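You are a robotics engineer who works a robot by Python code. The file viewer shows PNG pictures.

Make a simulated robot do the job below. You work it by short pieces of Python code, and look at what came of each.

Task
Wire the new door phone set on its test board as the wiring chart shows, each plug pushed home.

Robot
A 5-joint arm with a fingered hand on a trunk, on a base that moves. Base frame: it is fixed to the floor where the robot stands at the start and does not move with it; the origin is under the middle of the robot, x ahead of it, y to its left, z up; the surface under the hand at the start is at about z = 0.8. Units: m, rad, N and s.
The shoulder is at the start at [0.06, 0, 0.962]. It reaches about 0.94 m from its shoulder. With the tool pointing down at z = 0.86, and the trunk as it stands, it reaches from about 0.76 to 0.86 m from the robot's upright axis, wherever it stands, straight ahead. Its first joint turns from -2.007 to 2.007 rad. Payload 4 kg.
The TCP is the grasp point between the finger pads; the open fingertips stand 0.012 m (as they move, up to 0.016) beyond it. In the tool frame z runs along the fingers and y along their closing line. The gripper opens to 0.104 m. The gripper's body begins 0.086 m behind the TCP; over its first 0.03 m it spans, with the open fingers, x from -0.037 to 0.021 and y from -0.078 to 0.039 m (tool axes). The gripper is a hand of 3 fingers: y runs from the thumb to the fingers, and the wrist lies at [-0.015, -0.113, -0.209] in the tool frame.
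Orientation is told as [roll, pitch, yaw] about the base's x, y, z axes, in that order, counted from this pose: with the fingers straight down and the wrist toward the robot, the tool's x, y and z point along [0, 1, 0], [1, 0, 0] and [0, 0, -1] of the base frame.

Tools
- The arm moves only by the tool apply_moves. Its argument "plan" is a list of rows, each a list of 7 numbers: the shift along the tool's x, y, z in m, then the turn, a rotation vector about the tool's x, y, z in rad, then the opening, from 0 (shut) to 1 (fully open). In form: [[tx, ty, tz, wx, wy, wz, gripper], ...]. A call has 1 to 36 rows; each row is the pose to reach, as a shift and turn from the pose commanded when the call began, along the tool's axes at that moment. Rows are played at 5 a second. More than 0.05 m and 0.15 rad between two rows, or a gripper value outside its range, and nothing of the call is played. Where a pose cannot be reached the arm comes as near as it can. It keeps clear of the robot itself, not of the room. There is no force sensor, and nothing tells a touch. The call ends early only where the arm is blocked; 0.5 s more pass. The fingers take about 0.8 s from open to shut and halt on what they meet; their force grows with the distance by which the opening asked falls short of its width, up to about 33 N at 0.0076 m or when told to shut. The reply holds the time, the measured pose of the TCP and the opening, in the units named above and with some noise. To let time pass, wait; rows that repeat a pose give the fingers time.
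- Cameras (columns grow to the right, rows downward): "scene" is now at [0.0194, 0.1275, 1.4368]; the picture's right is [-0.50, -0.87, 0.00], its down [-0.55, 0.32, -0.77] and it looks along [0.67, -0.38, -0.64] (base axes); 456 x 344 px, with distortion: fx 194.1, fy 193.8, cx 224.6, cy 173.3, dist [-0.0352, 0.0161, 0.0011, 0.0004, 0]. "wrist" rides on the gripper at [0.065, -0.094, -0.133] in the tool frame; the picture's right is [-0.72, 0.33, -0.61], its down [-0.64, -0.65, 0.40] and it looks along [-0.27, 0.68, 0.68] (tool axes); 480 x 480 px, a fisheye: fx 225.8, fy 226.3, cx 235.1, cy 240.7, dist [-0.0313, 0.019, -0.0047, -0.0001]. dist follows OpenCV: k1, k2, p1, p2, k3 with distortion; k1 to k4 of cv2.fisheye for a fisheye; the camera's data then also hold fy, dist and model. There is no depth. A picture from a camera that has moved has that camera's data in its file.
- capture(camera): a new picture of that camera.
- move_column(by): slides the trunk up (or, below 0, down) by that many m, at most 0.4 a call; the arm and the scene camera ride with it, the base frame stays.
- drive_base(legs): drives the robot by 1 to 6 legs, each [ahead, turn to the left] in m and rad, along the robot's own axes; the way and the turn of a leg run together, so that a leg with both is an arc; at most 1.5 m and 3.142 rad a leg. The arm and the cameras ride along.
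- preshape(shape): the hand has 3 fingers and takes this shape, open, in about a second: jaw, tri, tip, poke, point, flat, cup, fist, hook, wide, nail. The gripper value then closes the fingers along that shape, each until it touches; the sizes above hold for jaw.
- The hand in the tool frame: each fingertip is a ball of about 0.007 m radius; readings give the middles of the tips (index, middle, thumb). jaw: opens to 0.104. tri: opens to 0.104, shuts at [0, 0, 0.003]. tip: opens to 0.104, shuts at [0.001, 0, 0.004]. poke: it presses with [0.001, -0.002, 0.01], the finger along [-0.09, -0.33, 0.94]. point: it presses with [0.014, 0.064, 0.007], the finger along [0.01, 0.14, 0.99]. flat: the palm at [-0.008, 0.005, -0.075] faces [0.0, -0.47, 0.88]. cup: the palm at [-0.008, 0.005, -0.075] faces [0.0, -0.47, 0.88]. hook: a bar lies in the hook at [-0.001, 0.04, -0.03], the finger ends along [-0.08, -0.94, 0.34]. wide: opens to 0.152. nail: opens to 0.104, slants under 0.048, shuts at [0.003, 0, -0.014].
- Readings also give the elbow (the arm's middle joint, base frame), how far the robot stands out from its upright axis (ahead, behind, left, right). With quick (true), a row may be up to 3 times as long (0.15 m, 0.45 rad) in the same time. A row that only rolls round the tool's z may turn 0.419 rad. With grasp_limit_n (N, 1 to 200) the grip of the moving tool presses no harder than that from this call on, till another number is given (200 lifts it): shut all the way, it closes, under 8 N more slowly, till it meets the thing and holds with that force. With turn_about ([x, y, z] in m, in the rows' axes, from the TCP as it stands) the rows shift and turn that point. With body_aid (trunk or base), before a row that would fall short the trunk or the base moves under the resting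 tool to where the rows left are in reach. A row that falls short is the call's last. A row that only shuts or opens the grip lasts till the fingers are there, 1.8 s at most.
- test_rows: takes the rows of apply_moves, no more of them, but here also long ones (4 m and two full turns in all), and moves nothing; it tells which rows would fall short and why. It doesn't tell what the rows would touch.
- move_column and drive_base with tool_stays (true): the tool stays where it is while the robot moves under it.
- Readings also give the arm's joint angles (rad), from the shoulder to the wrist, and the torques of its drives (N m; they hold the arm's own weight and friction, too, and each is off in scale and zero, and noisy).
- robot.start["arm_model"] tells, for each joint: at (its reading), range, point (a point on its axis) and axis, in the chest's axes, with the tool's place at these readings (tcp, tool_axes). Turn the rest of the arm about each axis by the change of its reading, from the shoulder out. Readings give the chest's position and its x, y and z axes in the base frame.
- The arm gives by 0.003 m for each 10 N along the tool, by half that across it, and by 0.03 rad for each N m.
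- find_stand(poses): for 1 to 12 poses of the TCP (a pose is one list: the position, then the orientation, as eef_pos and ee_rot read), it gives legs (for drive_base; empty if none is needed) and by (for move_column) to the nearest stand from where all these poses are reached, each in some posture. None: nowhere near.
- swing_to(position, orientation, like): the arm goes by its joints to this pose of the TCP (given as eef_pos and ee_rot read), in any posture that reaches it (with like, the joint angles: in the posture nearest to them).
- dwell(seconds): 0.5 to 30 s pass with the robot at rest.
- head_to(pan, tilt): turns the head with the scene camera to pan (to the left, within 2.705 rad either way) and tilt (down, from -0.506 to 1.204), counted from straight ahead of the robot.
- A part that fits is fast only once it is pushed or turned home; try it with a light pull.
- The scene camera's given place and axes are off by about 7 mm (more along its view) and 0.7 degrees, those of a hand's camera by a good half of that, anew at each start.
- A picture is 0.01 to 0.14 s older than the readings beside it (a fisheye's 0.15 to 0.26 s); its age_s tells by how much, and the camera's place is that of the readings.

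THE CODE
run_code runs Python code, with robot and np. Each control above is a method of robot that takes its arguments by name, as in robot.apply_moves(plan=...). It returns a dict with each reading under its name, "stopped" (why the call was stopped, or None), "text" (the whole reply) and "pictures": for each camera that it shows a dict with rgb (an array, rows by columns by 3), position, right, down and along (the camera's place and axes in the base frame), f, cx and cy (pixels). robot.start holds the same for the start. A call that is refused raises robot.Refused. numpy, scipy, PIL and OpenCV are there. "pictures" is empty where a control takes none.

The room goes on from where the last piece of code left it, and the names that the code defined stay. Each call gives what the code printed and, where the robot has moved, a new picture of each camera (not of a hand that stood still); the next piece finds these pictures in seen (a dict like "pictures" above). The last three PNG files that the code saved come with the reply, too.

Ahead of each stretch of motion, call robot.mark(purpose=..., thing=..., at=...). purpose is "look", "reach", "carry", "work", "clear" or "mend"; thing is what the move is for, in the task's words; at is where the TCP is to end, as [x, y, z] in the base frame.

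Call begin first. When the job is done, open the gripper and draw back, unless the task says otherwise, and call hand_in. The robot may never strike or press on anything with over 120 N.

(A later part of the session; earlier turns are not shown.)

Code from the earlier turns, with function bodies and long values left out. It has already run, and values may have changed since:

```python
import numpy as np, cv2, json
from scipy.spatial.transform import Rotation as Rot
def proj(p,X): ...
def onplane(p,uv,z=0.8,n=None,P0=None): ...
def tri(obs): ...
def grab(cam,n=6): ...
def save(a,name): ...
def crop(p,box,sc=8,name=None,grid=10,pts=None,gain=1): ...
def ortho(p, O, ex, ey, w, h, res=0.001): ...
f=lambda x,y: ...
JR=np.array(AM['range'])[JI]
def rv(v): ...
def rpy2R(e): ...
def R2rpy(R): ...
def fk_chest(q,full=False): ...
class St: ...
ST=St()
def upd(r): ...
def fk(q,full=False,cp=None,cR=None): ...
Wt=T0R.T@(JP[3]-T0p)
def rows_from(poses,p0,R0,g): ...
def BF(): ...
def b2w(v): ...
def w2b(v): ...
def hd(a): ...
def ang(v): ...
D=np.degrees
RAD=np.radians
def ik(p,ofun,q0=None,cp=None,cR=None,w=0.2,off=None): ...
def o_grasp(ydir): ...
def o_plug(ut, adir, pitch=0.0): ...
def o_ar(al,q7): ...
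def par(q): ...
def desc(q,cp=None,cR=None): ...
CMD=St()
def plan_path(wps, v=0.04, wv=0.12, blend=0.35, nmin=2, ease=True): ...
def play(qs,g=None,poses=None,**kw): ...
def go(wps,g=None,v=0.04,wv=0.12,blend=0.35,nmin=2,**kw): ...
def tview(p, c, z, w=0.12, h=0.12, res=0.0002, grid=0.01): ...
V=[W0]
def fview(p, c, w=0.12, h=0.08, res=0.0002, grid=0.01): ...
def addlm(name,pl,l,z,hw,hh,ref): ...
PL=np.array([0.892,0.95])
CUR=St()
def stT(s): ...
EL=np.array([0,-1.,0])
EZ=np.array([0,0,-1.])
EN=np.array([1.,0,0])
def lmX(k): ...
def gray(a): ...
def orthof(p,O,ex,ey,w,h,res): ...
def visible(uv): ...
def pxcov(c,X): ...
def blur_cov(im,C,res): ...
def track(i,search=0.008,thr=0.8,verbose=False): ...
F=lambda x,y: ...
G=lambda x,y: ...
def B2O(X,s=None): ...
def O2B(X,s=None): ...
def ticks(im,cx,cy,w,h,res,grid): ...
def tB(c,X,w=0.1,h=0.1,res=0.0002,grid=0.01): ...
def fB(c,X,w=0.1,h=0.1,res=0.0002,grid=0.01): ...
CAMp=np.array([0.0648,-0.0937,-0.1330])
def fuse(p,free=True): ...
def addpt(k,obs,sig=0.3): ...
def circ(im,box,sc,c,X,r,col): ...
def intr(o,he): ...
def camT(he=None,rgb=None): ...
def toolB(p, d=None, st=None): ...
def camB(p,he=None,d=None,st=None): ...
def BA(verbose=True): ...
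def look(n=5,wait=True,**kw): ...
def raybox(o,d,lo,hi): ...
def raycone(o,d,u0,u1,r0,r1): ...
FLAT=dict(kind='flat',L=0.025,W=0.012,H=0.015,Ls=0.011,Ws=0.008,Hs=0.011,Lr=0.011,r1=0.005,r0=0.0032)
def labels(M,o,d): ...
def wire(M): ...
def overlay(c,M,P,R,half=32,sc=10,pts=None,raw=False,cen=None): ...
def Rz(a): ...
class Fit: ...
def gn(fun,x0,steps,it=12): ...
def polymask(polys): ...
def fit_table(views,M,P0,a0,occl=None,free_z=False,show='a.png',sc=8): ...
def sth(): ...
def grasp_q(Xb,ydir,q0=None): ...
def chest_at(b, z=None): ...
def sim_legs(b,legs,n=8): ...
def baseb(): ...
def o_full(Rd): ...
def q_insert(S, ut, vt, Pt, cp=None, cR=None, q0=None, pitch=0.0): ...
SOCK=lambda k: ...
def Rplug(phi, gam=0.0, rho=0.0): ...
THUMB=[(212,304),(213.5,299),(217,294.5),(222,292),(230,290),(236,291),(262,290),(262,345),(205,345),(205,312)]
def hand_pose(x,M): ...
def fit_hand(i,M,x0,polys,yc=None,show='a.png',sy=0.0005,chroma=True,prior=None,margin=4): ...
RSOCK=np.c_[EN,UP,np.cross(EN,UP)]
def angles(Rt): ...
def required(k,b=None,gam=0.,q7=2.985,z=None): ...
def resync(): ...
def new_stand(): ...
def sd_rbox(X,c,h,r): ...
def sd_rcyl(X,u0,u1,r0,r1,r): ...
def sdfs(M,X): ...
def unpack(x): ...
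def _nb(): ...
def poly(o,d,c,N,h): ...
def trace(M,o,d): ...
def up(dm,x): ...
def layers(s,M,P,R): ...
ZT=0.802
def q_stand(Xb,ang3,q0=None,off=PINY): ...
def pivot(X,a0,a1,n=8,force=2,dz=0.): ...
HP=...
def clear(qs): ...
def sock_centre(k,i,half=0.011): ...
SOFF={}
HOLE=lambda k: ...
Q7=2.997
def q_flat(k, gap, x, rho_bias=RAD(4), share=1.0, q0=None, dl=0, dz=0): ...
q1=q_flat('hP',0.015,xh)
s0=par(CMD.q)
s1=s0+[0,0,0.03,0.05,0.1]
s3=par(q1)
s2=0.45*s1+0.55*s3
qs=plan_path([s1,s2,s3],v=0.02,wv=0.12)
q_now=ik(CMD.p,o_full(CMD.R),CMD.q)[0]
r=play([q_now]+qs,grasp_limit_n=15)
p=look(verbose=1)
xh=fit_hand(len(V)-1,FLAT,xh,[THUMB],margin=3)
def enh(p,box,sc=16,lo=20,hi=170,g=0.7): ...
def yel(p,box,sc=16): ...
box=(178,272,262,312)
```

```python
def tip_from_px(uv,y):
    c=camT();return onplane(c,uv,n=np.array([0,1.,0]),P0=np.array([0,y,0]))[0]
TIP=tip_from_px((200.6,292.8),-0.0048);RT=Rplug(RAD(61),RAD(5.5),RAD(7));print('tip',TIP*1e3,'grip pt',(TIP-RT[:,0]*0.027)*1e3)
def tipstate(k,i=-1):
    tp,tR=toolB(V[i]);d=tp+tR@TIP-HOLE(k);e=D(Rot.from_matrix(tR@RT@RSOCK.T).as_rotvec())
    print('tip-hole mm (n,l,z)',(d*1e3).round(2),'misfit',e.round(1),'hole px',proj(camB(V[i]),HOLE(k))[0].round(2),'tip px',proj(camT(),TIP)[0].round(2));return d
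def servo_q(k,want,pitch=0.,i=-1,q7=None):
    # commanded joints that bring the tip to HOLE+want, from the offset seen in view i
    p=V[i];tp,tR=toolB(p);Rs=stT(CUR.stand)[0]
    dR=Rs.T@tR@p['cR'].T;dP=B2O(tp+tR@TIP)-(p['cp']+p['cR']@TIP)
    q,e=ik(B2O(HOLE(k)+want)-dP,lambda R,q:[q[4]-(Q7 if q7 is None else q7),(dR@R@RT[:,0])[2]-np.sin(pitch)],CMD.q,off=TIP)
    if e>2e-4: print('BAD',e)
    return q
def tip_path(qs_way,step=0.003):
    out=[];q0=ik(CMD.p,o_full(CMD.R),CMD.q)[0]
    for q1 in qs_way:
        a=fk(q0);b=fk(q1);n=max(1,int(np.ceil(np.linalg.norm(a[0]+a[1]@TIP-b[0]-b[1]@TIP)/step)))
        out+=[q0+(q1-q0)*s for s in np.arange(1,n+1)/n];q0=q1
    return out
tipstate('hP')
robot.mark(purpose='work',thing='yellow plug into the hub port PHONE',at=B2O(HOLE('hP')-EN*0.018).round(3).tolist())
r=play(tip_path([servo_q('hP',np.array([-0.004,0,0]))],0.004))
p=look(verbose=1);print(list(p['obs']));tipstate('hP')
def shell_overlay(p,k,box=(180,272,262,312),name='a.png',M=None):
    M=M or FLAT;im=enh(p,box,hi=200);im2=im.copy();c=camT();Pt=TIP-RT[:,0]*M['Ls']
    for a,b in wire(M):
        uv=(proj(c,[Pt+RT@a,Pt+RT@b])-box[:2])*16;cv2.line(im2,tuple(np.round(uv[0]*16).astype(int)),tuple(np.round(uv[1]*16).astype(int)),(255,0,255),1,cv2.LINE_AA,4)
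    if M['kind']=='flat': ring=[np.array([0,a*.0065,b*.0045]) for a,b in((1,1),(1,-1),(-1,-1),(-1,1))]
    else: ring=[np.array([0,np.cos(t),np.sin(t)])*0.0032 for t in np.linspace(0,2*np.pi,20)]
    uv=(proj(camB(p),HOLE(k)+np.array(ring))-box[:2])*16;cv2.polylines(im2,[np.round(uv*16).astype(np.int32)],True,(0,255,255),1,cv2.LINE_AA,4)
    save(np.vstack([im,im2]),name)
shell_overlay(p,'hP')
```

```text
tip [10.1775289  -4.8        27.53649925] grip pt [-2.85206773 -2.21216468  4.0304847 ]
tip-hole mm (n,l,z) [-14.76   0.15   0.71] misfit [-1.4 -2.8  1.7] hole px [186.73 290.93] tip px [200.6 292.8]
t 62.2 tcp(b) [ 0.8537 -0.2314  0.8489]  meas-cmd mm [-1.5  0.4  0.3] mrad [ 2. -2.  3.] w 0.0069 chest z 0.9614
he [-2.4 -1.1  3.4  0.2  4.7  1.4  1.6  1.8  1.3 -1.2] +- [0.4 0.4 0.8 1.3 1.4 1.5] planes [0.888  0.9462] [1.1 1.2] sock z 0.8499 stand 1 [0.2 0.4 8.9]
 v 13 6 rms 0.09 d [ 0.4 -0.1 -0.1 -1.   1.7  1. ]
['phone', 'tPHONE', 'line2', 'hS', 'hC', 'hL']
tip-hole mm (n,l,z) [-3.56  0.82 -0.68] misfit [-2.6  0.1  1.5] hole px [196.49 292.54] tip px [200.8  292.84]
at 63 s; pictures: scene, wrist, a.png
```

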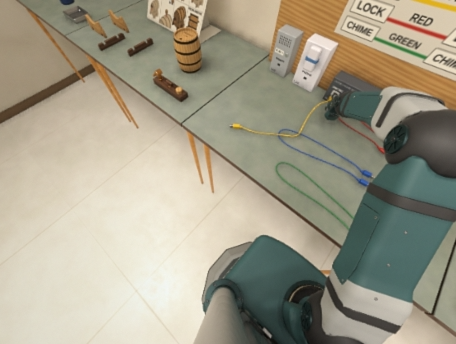

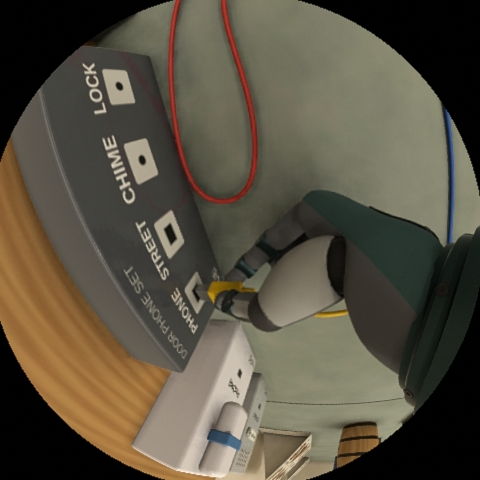

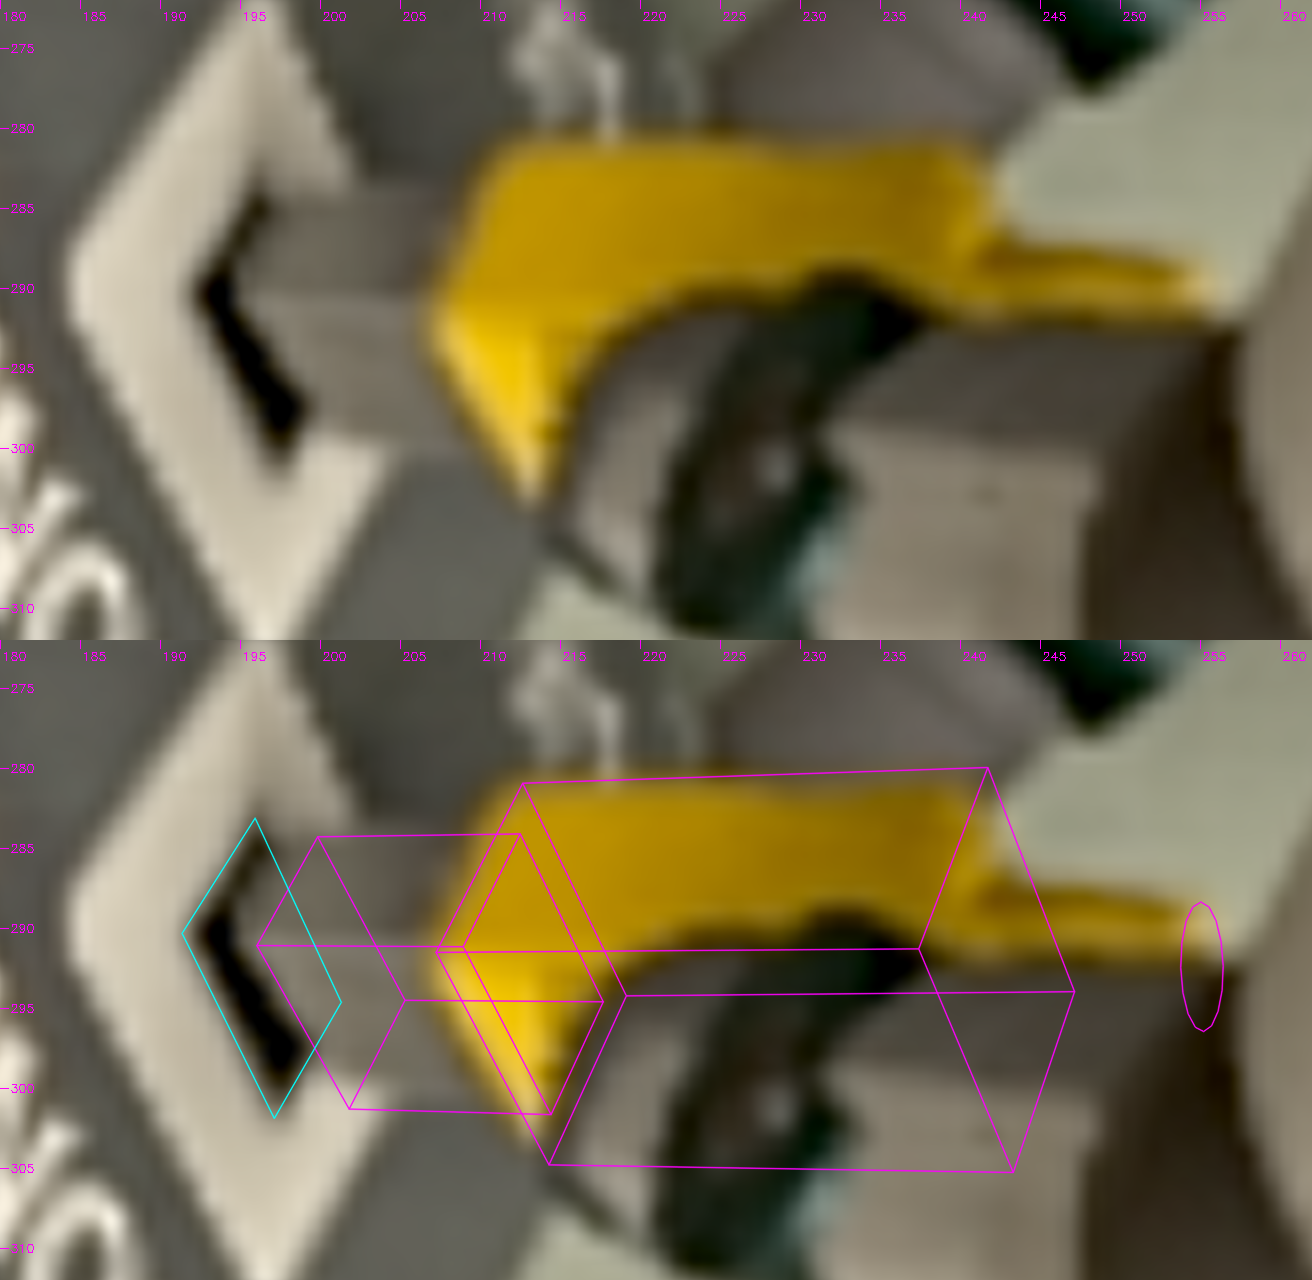

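```python
def bg_from(i,j,box):
    # face plane as view j saw it, redrawn for view i
    x0,y0,x1,y1=box;gx,gy=np.meshgrid(np.arange(x0,x1),np.arange(y0,y1))
    X=onplane(camB(V[i]),np.c_[gx.ravel(),gy.ravel()],n=EN,P0=[PL[0],0,0]);uv=proj(camB(V[j]),X).astype(np.float32)
    return cv2.remap(V[j]['rgb'].astype(np.float32),uv[:,0].reshape(gx.shape),uv[:,1].reshape(gx.shape),cv2.INTER_CUBIC)
class Fit2(Fit):
    def setup(s,M,P,R,bg=None,lumbody=0.25):
        s.Y=gray(s.img);s.C=s.img@np.array([[1,-1,0],[0.5,0.5,-1]],np.float32).T;s.bg=bg
        A=s.layers(M,P,R);sh=A[...,7:13][...,:2 if M['kind']!='flat' else 3].sum(-1);bd=A[...,1:7][...,:2 if M['kind']!='flat' else 3].sum(-1)+A[...,13]
        ds=cv2.distanceTransform((sh<0.5).astype(np.uint8),cv2.DIST_L2,3);db=cv2.distanceTransform((bd<0.5).astype(np.uint8),cv2.DIST_L2,3)
        s.wl=np.where((ds<db),1.0,lumbody);s.zone=(ds<db)
        s.wl=np.where(bd>0.97,0.6,s.wl)
    def res(s,M,P,R):
        s.blur=0.62;A=s.layers(M,P,R);Ac=cv2.GaussianBlur(A,(0,0),0.9);out=[]
        for A_,Y,w,bg in((A,s.Y,s.wl,None if s.bg is None else gray(s.bg)),(Ac,s.C[...,0],0.8+0*s.wl,None),(Ac,s.C[...,1],0.8+0*s.wl,None)):
            b=A_[...,:1];ex=[b*s.px[...,None],b*s.py[...,None],b*s.zone[...,None]]
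            if bg is not None: ex+=[b*(s.zone*bg/100)[...,None],b*(s.zone*bg/100*s.px)[...,None]]
            B=np.concatenate([A_]+ex,-1)[s.m]*w[s.m][:,None];y=Y[s.m]*w[s.m]
            co=np.linalg.solve(B.T@B+1e-2*np.eye(B.shape[1]),B.T@y);out.append((B@co-y)/6)
        return np.concatenate(out)
def fit_hand2(i,M,x0,polys,yc=-0.0022,bgv=None,sy=0.0005,prior=(0.2,0.15,0.15),show=None,quiet=False):
    c=camT(rgb=V[i]['rgb']);x=np.array(x0,float);occ=polymask(polys);pr=np.array(prior)
    for rep in range(2):
        f=Fit2(c,*hand_pose(x,M),occl=occ,margin=3);f.setup(*hand_pose(x,M),bg=None if bgv is None else bg_from(i,bgv,f.box))
        x,e=gn(lambda x:np.r_[f.res(*hand_pose(x,M)),4*(x[1]-yc)/sy,4*(x[3:6]-x0[3:6])/pr],x,[3e-4]*3+[0.015,0.015,0.025],it=12)
    _,Pt,Rt=hand_pose(x,M);tip=Pt+Rt[:,0]*M['Ls']
    print('v',i,'grip mm',(x[:3]*1e3).round(1),'phi %.1f gam %.1f rho %.1f'%tuple(D(x[3:6])),'rms %.2f'%e,'tip px',proj(c,tip)[0].round(2))
    return x
THUMB2=[(214.5,304),(215,298),(218,292.5),(222,289.5),(229,288.5),(233,287),(240,289.5),(262,290),(262,345),(205,345),(205,312)]
xs0=np.array([-0.0025,-0.0022,0.004,RAD(60),RAD(4),RAD(5)])
x11=fit_hand2(11,FLAT,xs0,[THUMB]);x12=fit_hand2(12,FLAT,xs0,[THUMB2],bgv=10);x13=fit_hand2(13,FLAT,xs0,[THUMB2],bgv=10)
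def sethand(x,M):
    global TIP,RT
    _,Pt,RT=hand_pose(x,M);TIP=Pt+RT[:,0]*M['Ls']
sethand(x13,FLAT);tipstate('hP');shell_overlay(V[13],'hP')
print(V[12]['tips'].tolist(),V[13]['tips'].tolist())
```

```text
v 11 grip mm [-2.  -3.2  3.8] phi 60.9 gam 2.9 rho 3.1 rms 0.70 tip px [200.18 291.93]
v 12 grip mm [-3.  -2.   5.2] phi 58.6 gam 6.5 rho 0.2 rms 0.71 tip px [199.57 292.64]
v 13 grip mm [-2.6 -1.8  5.2] phi 57.0 gam 6.3 rho -1.8 rms 0.77 tip px [199.01 291.53]
tip-hole mm (n,l,z) [-2.49 -0.7  -0.58] misfit [-11.8  -1.1  -2.4] hole px [196.49 292.54] tip px [199.01 291.53]
[[0.0012, 0.0073, 0.0036], [-0.0083, -0.0033, -0.0578], [-0.0007, -0.0119, 0.001]] [[0.0012, 0.0073, 0.0036], [-0.0083, -0.0033, -0.0578], [-0.0007, -0.0119, 0.001]]
at 63 s; pictures: a.png
```

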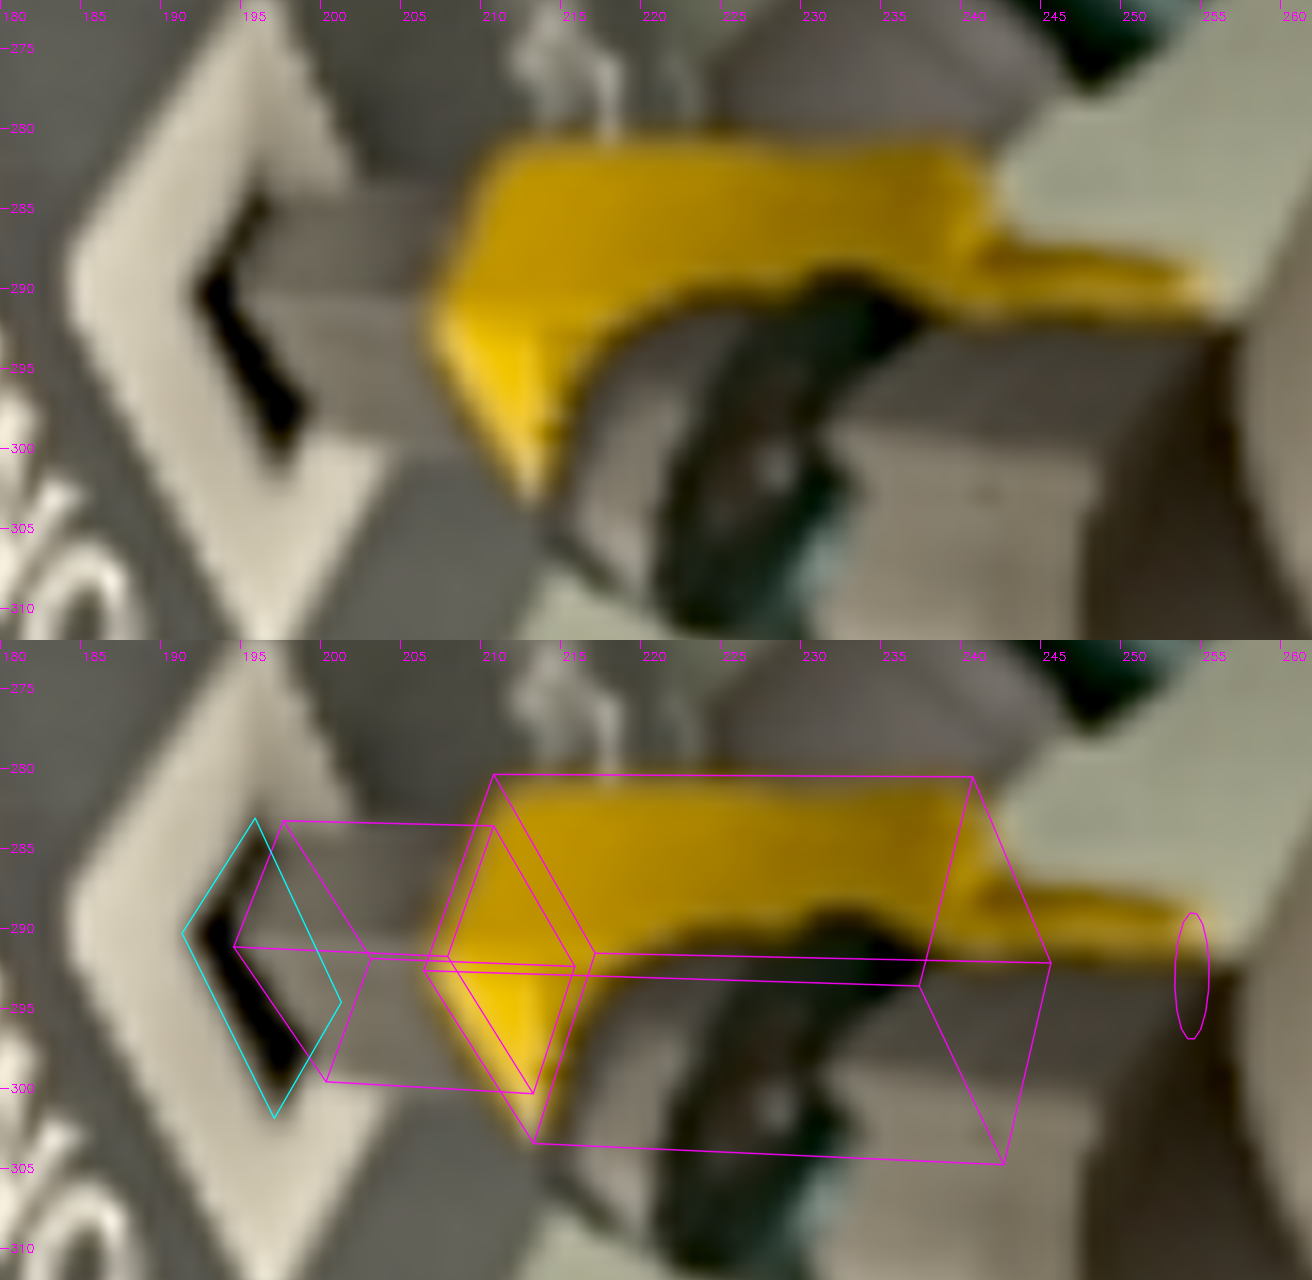

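```python
def los(k,i=-1):
    d=HOLE(k)-camB(V[i])['position'];return d/d[0]
L_=los('hP');print(L_)
pit=RAD(1.1)
qs=tip_path([servo_q('hP',-0.0013*L_,pit)],0.0015)+tip_path([servo_q('hP',-0.0013*L_,pit)],1)[:0]
qa=qs[-1];qb=servo_q('hP',0.0008*L_,pit)
qs+=[qa+(qb-qa)*s for s in(0.33,0.66,1)]
print(ST.r['joint torques'])
r=play(qs);p=look(verbose=1);print(ST.r['joint torques'],ST.r['fingertips'])
tipstate('hP');shell_overlay(p,'hP')
```

```text
[ 1.          1.0708152  -1.13833949]
[-0.81, -12.41, 0.17, -10.82, 0.07, -0.81, 0.01]
t 64.1 tcp(b) [ 0.8574 -0.2306  0.8499]  meas-cmd mm [-1.1 -0.4  1.5] mrad [-3. -1.  4.] w 0.0073 chest z 0.9614
he [-2.5 -1.2  3.3 -0.   4.9  1.6  1.7  1.4  1.6 -1.2] +- [0.4 0.4 0.8 1.3 1.3 1.5] planes [0.8882 0.9464] [1.1 1.2] sock z 0.8500 stand 1 [0.1 0.3 9.4]
 v 14 6 rms 0.09 d [-0.4 -0.8 -0.2 -0.   1.   1. ]
[-0.06, -12.31, 0.31, -11.96, 0.1, -1.32, 0.07] [[0.0012, 0.0073, 0.0036], [-0.0083, -0.0033, -0.0578], [-0.0007, -0.0119, 0.001]]
tip-hole mm (n,l,z) [-0.36 -0.02 -0.29] misfit [-12.1  -0.9  -2.3] hole px [198.54 291.89] tip px [199.04 291.65]
at 65 s; pictures: scene, wrist, a.png
```

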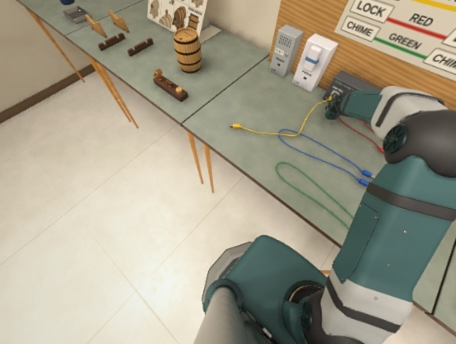

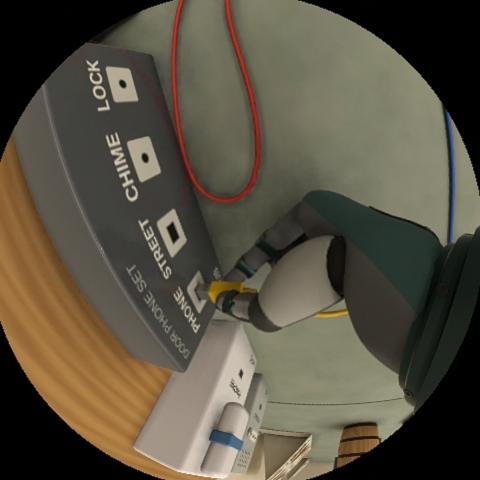

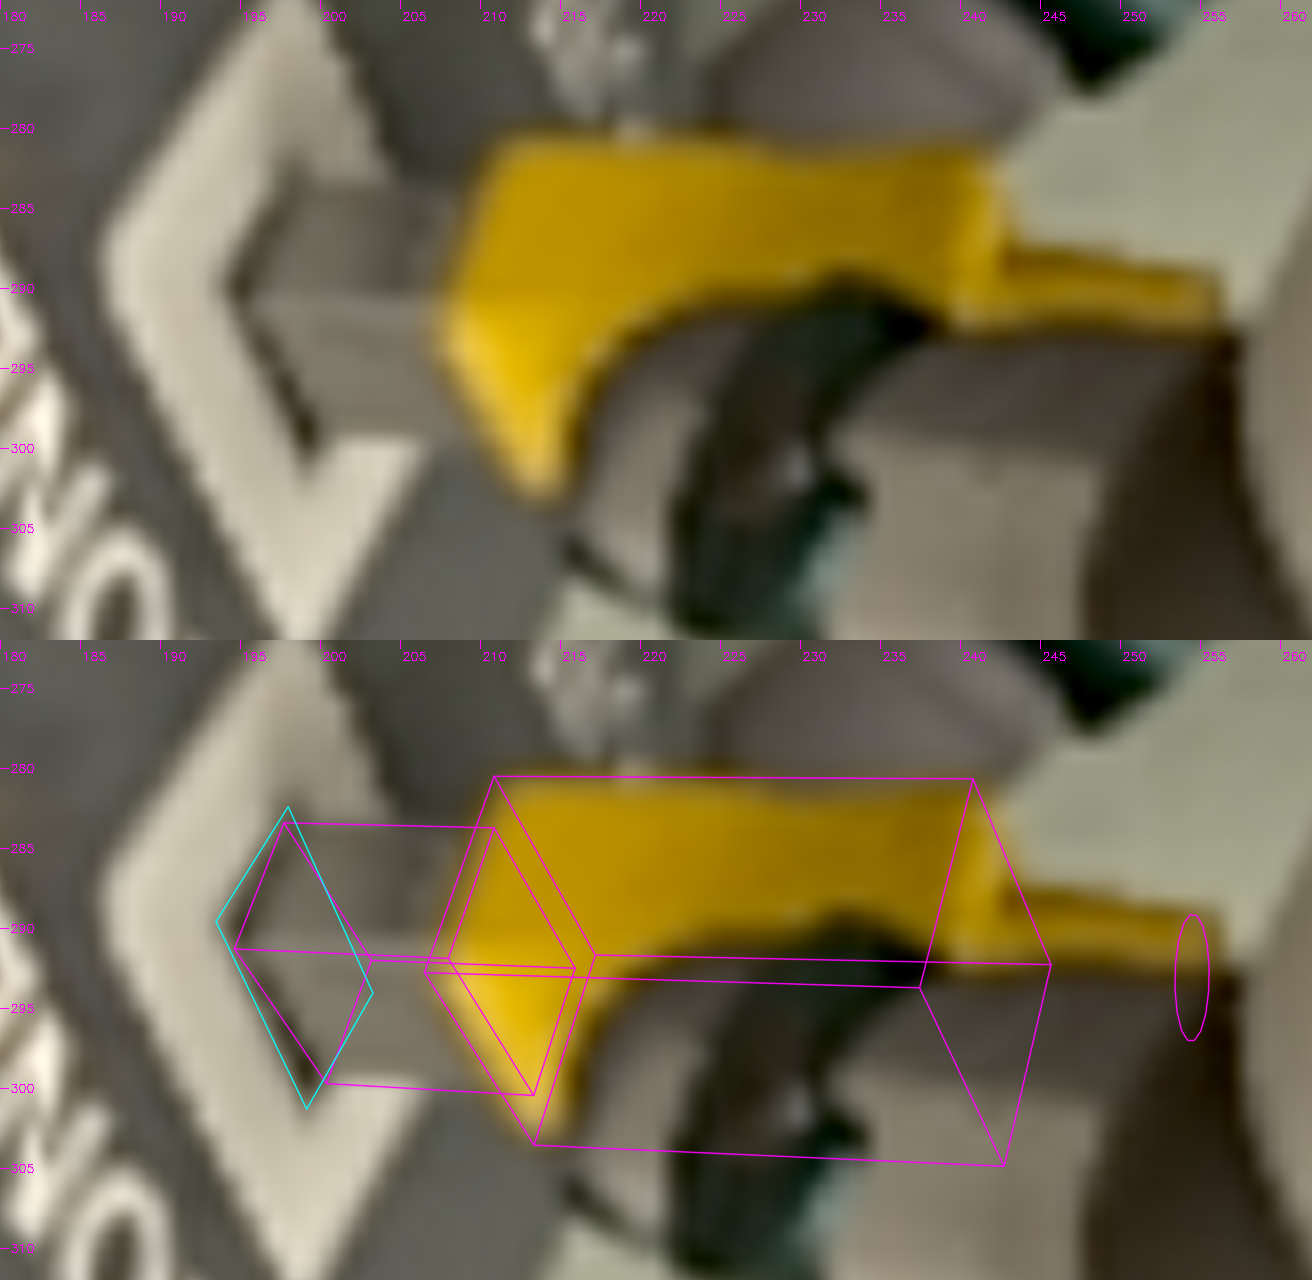

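```python
x14=fit_hand2(14,FLAT,xs0,[THUMB2],bgv=10)
def nudge(d,n=3,pitch=0.,g=None,**kw):
    # shift the commanded tip by d (board frame), roll joint held
    q0=ik(CMD.p,o_full(CMD.R),CMD.q)[0];P,R=fk(q0);t0=P+R@TIP;pz=(R@RT[:,0])[2];qs=[];q=q0
    ds=[np.asarray(d,float)*s for s in np.arange(1,n+1)/n] if np.ndim(d)==1 else [np.asarray(x,float) for x in d]
    for j,dd in enumerate(ds):
        q,e=ik(t0+stT(CUR.stand)[0].T@dd,lambda R,q:[q[4]-q0[4],(R@RT[:,0])[2]-pz-pitch*(j+1)/len(ds)],q,off=TIP);qs.append(q)
    return play(qs,g,**kw)
r=nudge([0.003,-0.0005,0.0009],n=4)
p=look(verbose=1,free=False);print(ST.r['joint torques'],ST.r['fingertips'])
tipstate('hP');shell_overlay(p,'hP')
```

```text
v 14 grip mm [-3.3 -0.8  6.3] phi 54.4 gam 7.5 rho -2.1 rms 0.68 tip px [198.81 291.25]
t 65.5 tcp(b) [ 0.8576 -0.2288  0.8501]  meas-cmd mm [-3.9  1.9  0.8] mrad [-3.  0.  4.] w 0.0067 chest z 0.9616
he [-2.4 -1.2  3.3 -0.1  4.7  1.4  1.7  1.4  1.5 -1.2] +- [0.4 0.4 0.8 1.2 1.3 1.4] planes [0.8881 0.9463] [1.1 1.2] sock z 0.8501 stand 1 [0.2 0.3 9.3]
 v 15 5 rms 0.05 d [ 0.6 -0.3 -0.3  1.  -3.9  1.1]
[1.08, -13.36, 0.39, -14.35, 0.1, -1.98, 0.17] [[0.0012, 0.0073, 0.0036], [-0.0083, -0.0033, -0.0578], [-0.0007, -0.0119, 0.001]]
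tip-hole mm (n,l,z) [0.32 1.09 0.22] misfit [-12.2  -1.1  -2.4] hole px [199.01 290.51] tip px [199.03 291.66]
at 66 s; pictures: scene, wrist, a.png
```

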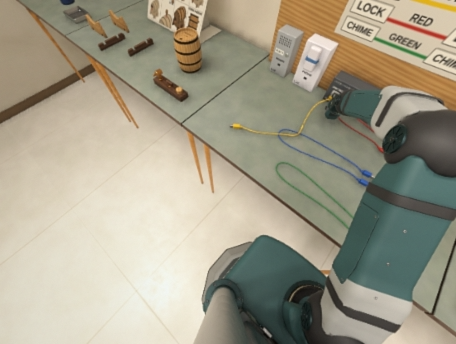

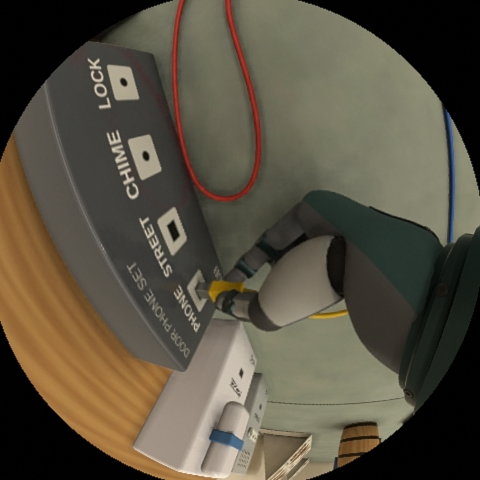

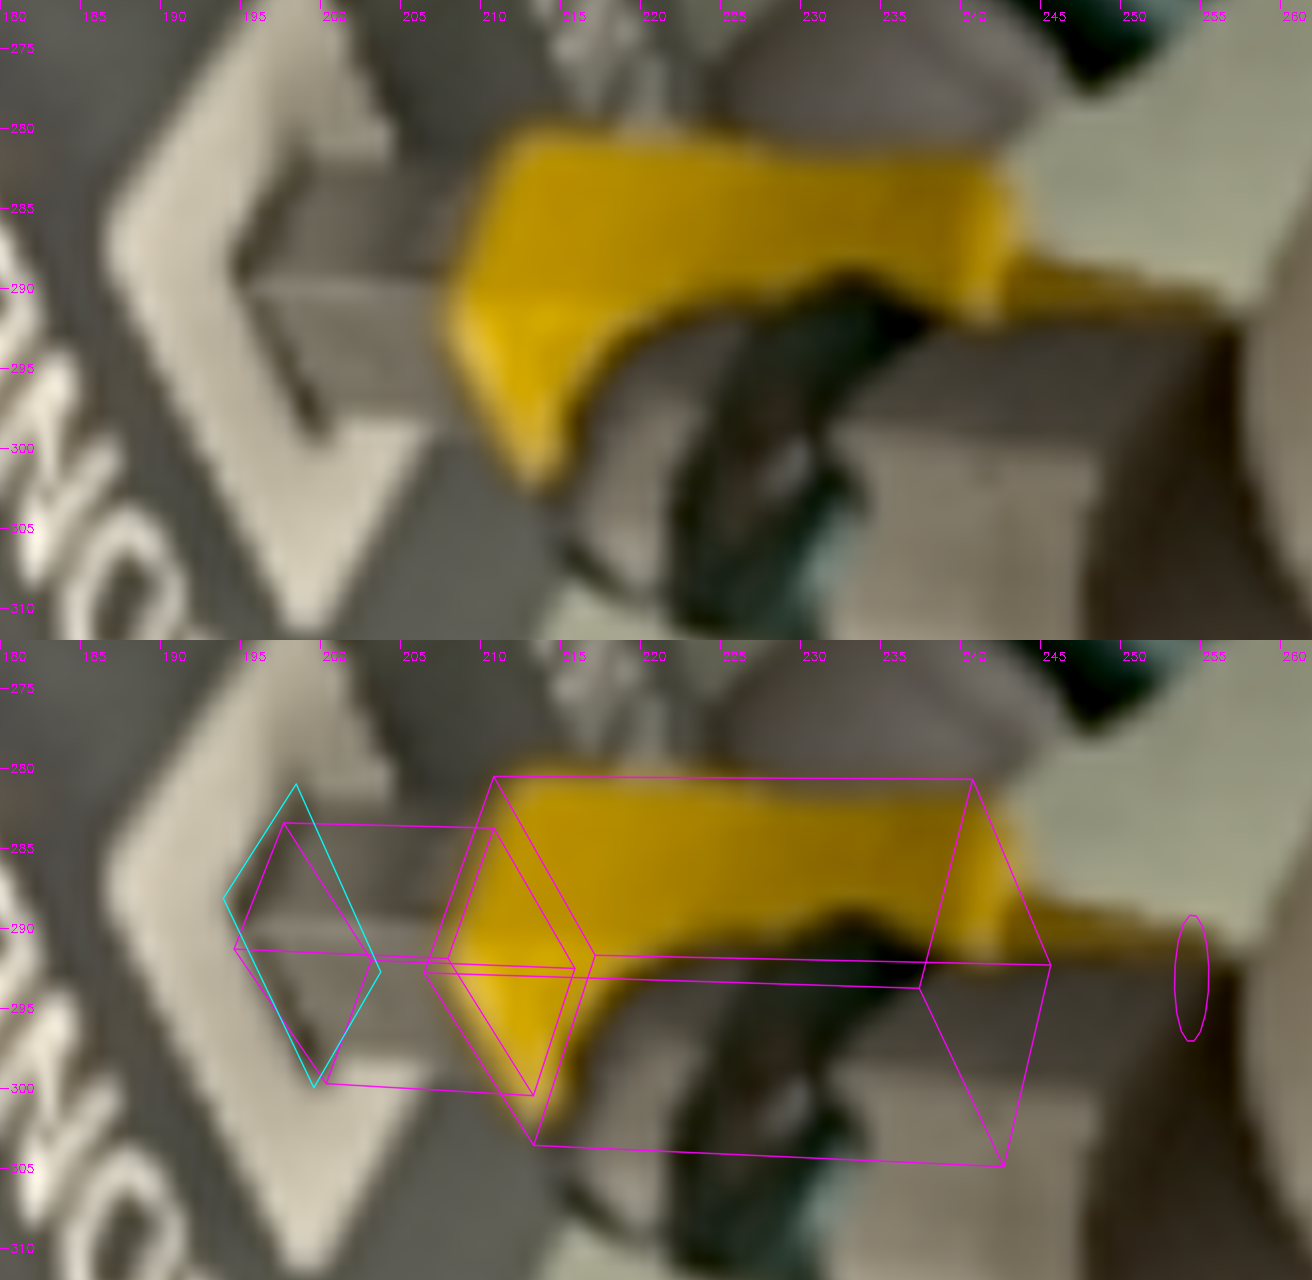

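```python
x15=fit_hand2(15,FLAT,xs0,[THUMB2],bgv=10);sethand(x15,FLAT)
q0=ik(CMD.p,o_full(CMD.R),CMD.q)[0];P,R=fk(q0);t0=P+R@TIP
q,e=ik(t0-hd(0)*0.0075,lambda R_,q:[q[4]-Q7,(R_@RT[:,0])[2]-(R@RT[:,0])[2]-RAD(8)],q0,off=TIP);clear([q0,q]);print(desc(q))
qb,e=ik(t0-hd(0)*0.004,o_ar(q0[1]+q0[2]+q0[3],q0[4]),q0,off=TIP)
qs=[(q0+qb)/2,qb]
for s in(0.2,0.5,0.8,1.0):
    qq=qb+(q-qb)*s;qs.append(ik(t0-hd(0)*(0.004+0.0035*min(1,2*s)),o_ar(qq[1]+qq[2]+qq[3],qq[4]),qq,off=TIP)[0])
r=play(qs,grasp_limit_n=7)
p=look(verbose=1);print(ST.r['joint torques'],ST.r['fingertips'],ST.r['width'])
x16=fit_hand2(16,FLAT,xs0,[THUMB2],bgv=10);sethand(x16,FLAT)
tipstate('hP');shell_overlay(p,'hP')
```

```text
v 15 grip mm [-2.7 -2.3  3.9] phi 52.2 gam 5.2 rho -2.7 rms 0.61 tip px [198.86 289.71]
over bench mm [13.  1.] to face mm [18. 23.]
q [-0.45  0.75  1.63 -0.16  3.  ] tcp [ 0.855 -0.23   0.845] tilt 88.2 ytilt -83.4 ydir -63.0 wrist [ 0.658 -0.307  0.957] elbow [ 0.408 -0.417  1.186] cam [ 0.764 -0.341  0.946]
t 67.7 tcp(b) [ 0.8532 -0.2306  0.8459]  meas-cmd mm [-1.3 -0.1  1. ] mrad [-1. -2.  6.] w 0.0064 chest z 0.9616
he [-2.4 -1.2  3.4 -0.   4.3  1.1  1.6  1.3  1.6 -1.2] +- [0.4 0.4 0.8 1.2 1.3 1.4] planes [0.888  0.9462] [1.1 1.2] sock z 0.8501 stand 1 [0.2 0.4 9. ]
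 v 16 5 rms 0.04 d [ 0.7 -0.1 -0.2 -0.5 -1.2 -0.1]
[-0.8, -12.46, 0.26, -10.07, 0.13, -0.9, -0.01] [[0.0008, 0.0086, 0.004], [-0.0083, -0.0033, -0.0578], [0.0019, -0.0129, 0.0028]] 0.0064
v 16 grip mm [-2.2 -1.8  6. ] phi 54.1 gam 2.2 rho 1.7 rms 1.03 tip px [198.41 288.8 ]
tip-hole mm (n,l,z) [-2.4  -1.68 -0.81] misfit [-4.2 -5.7 -6.2] hole px [196.45 290.54] tip px [198.41 288.8 ]
at 68 s; pictures: scene, wrist, a.png
```

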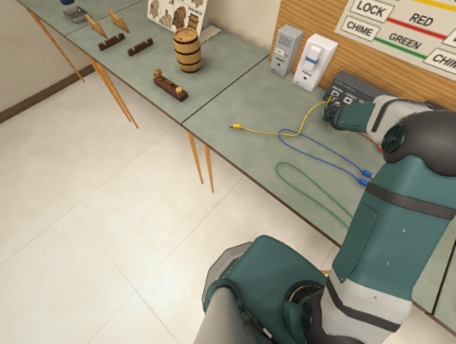

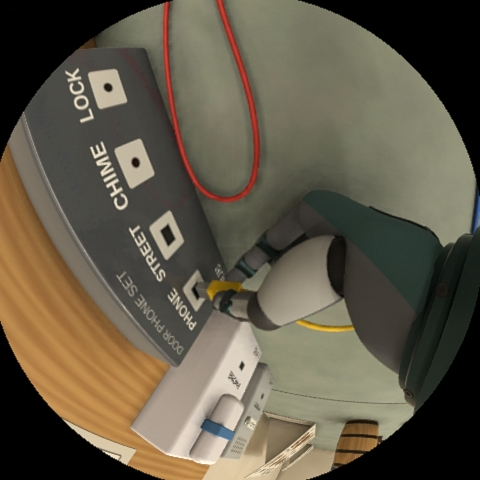

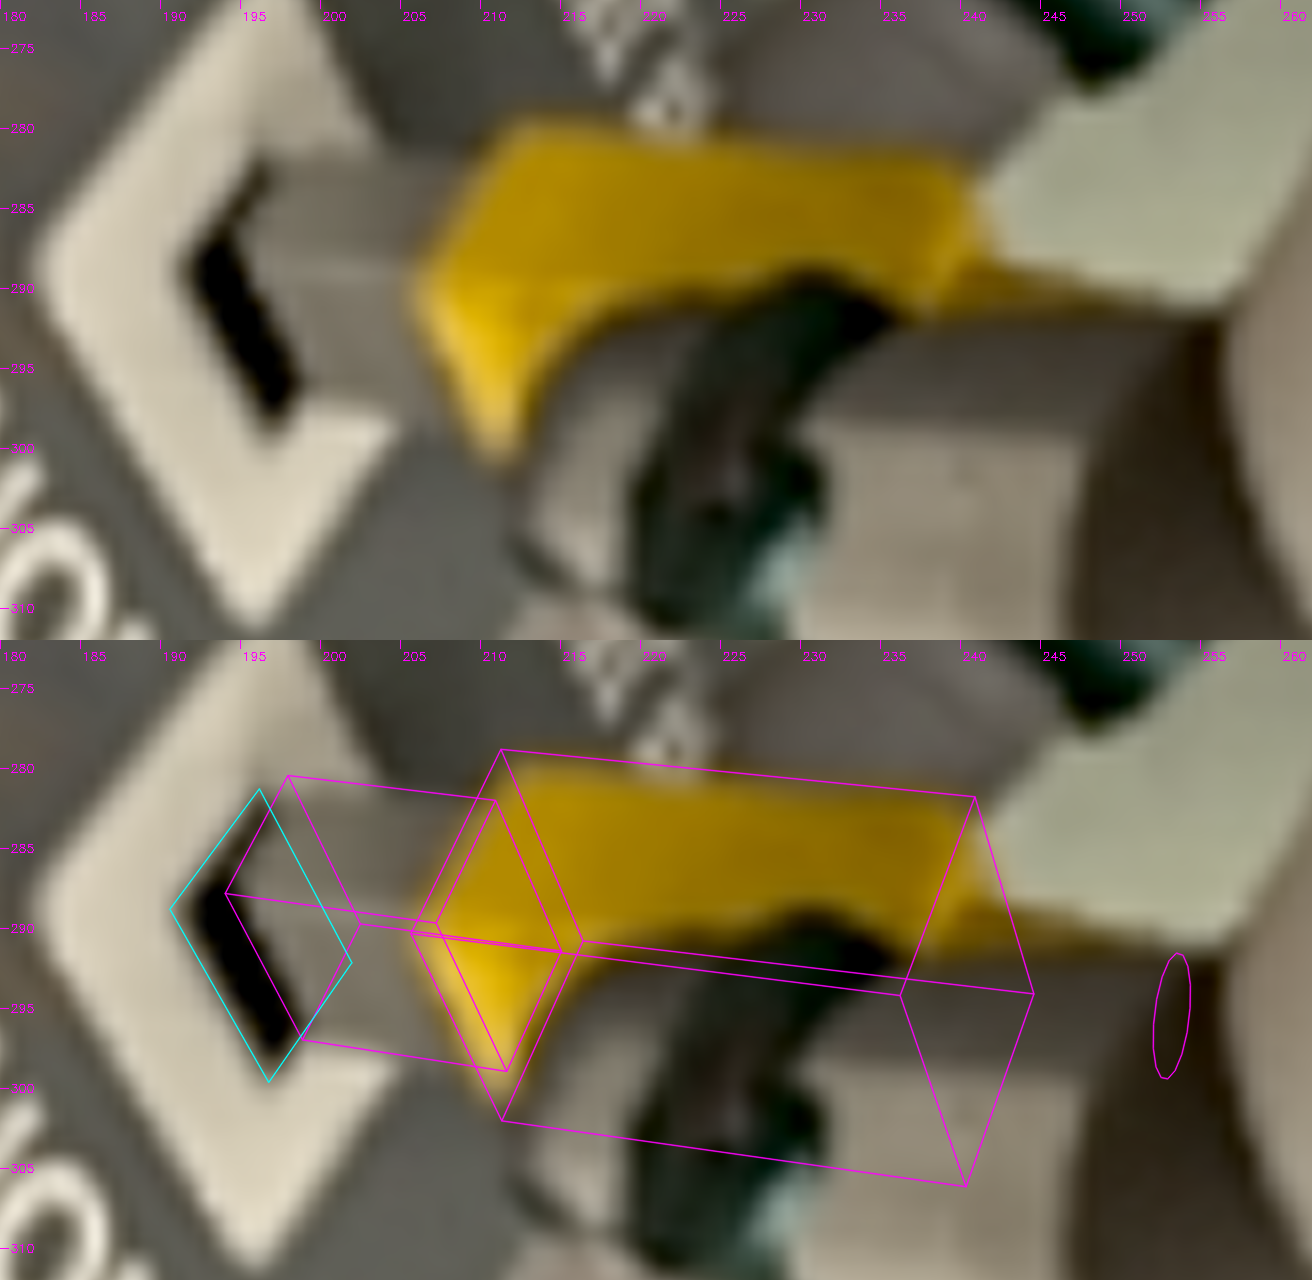

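```python
d0=tipstate('hP');L_=los('hP')
ds=[(-0.002*L_-d0)*0.5]+[s*L_-d0 for s in(-0.002,-0.002,-0.0013,-0.0006,0,0.0006)]
ds+=[ds[-1]+np.array([0.001,-0.0004,0.0003])*s for s in(1,2)]
r=nudge(ds)
p=look(verbose=1,free=False);print(ST.r['joint torques'],ST.r['fingertips'])
tipstate('hP');shell_overlay(p,'hP')
```

```text
tip-hole mm (n,l,z) [-2.4  -1.68 -0.81] misfit [-4.2 -5.7 -6.2] hole px [196.45 290.54] tip px [198.41 288.8 ]
t 70.3 tcp(b) [ 0.8564 -0.2288  0.8468]  meas-cmd mm [-3.2  0.3  1. ] mrad [-2. -1.  2.] w 0.0054 chest z 0.9616
he [-2.4 -1.2  3.4 -0.1  4.1  0.9  1.6  1.3  1.6 -1.2] +- [0.4 0.4 0.8 1.2 1.3 1.4] planes [0.888  0.9462] [1.1 1.2] sock z 0.8501 stand 1 [0.2 0.5 9. ]
 v 17 5 rms 0.03 d [ 1.4 -0.1 -0.1  0.1 -2.9  0.4]
[-0.65, -12.92, 0.33, -11.66, 0.05, -1.37, 0.01] [[0.0008, 0.0086, 0.004], [-0.0083, -0.0033, -0.0578], [0.0003, -0.0132, 0.003]]
tip-hole mm (n,l,z) [ 1.4  -0.59  0.62] misfit [-4.3 -5.7 -6.3] hole px [200.37 288.99] tip px [198.41 288.81]
at 71 s; pictures: scene, wrist, a.png
```

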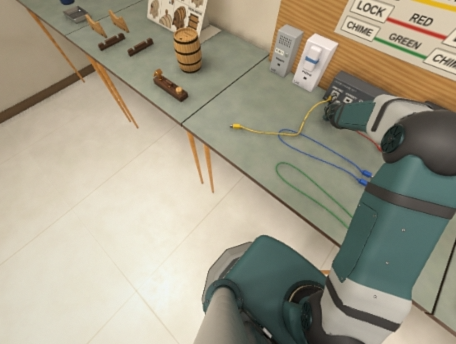

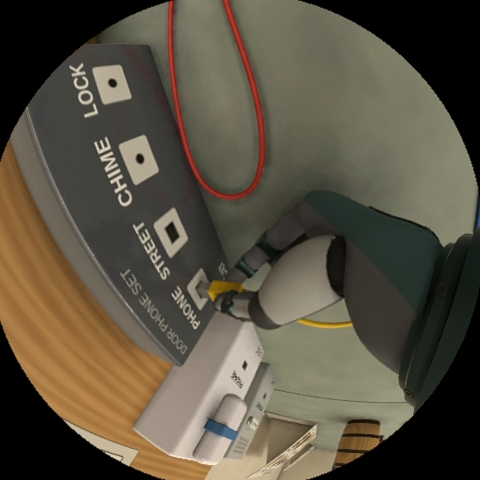

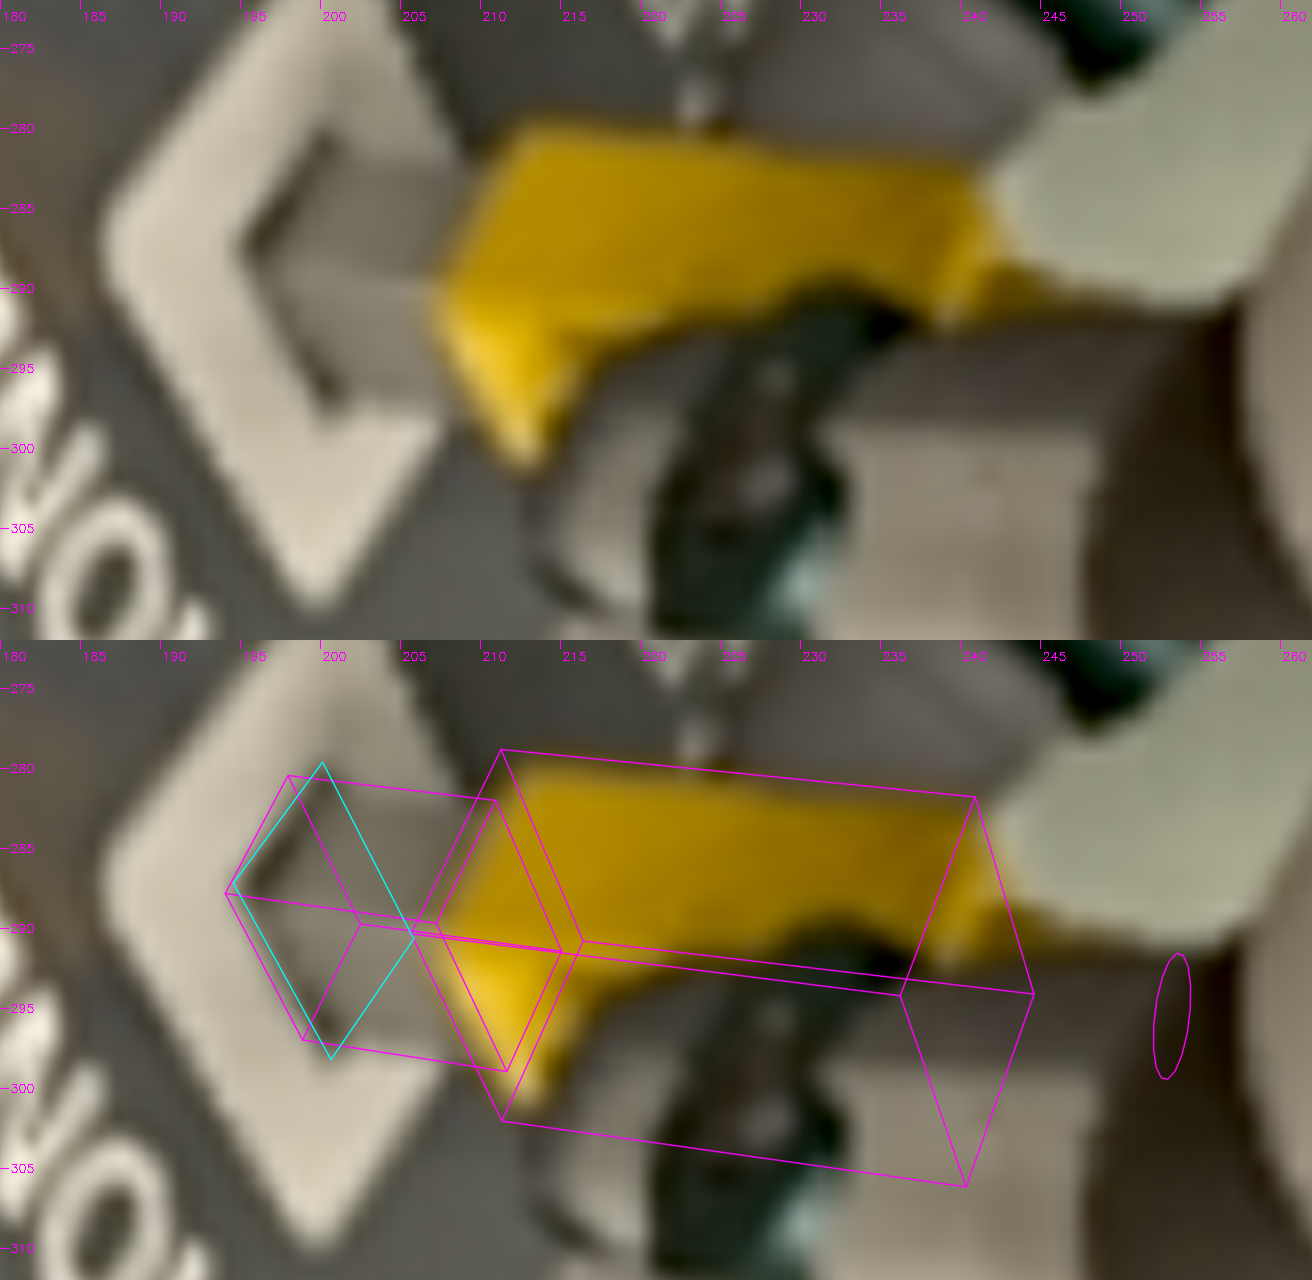

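```python
r=nudge([0.004,-0.0012,0.0],n=5,pitch=RAD(-3))
p=look(verbose=1,free=False);print(ST.r['joint torques'],ST.r['fingertips'])
tipstate('hP');shell_overlay(p,'hP')
```

```text
t 72.1 tcp(b) [ 0.8592 -0.2307  0.8481]  meas-cmd mm [-4.2 -0.3  0.5] mrad [-3. -3.  4.] w 0.0054 chest z 0.9616
he [-2.4 -1.3  3.4 -0.1  4.   0.7  1.5  1.3  1.5 -1.2] +- [0.4 0.4 0.8 1.2 1.2 1.4] planes [0.8879 0.9461] [1.1 1.2] sock z 0.8501 stand 1 [0.3 0.5 8.8]
 v 18 5 rms 0.04 d [ 0.8  0.3 -0.2  0.  -3.  -1. ]
[0.13, -12.54, 0.17, -14.02, 0.11, -1.77, 0.02] [[0.0008, 0.0086, 0.004], [-0.0083, -0.0033, -0.0578], [0.0003, -0.0132, 0.003]]
tip-hole mm (n,l,z) [ 3.54 -1.38 -0.24] misfit [-5.9 -2.7 -6.2] hole px [202.34 290.56] tip px [198.4 288.8]
at 73 s; pictures: scene, wrist, a.png
```

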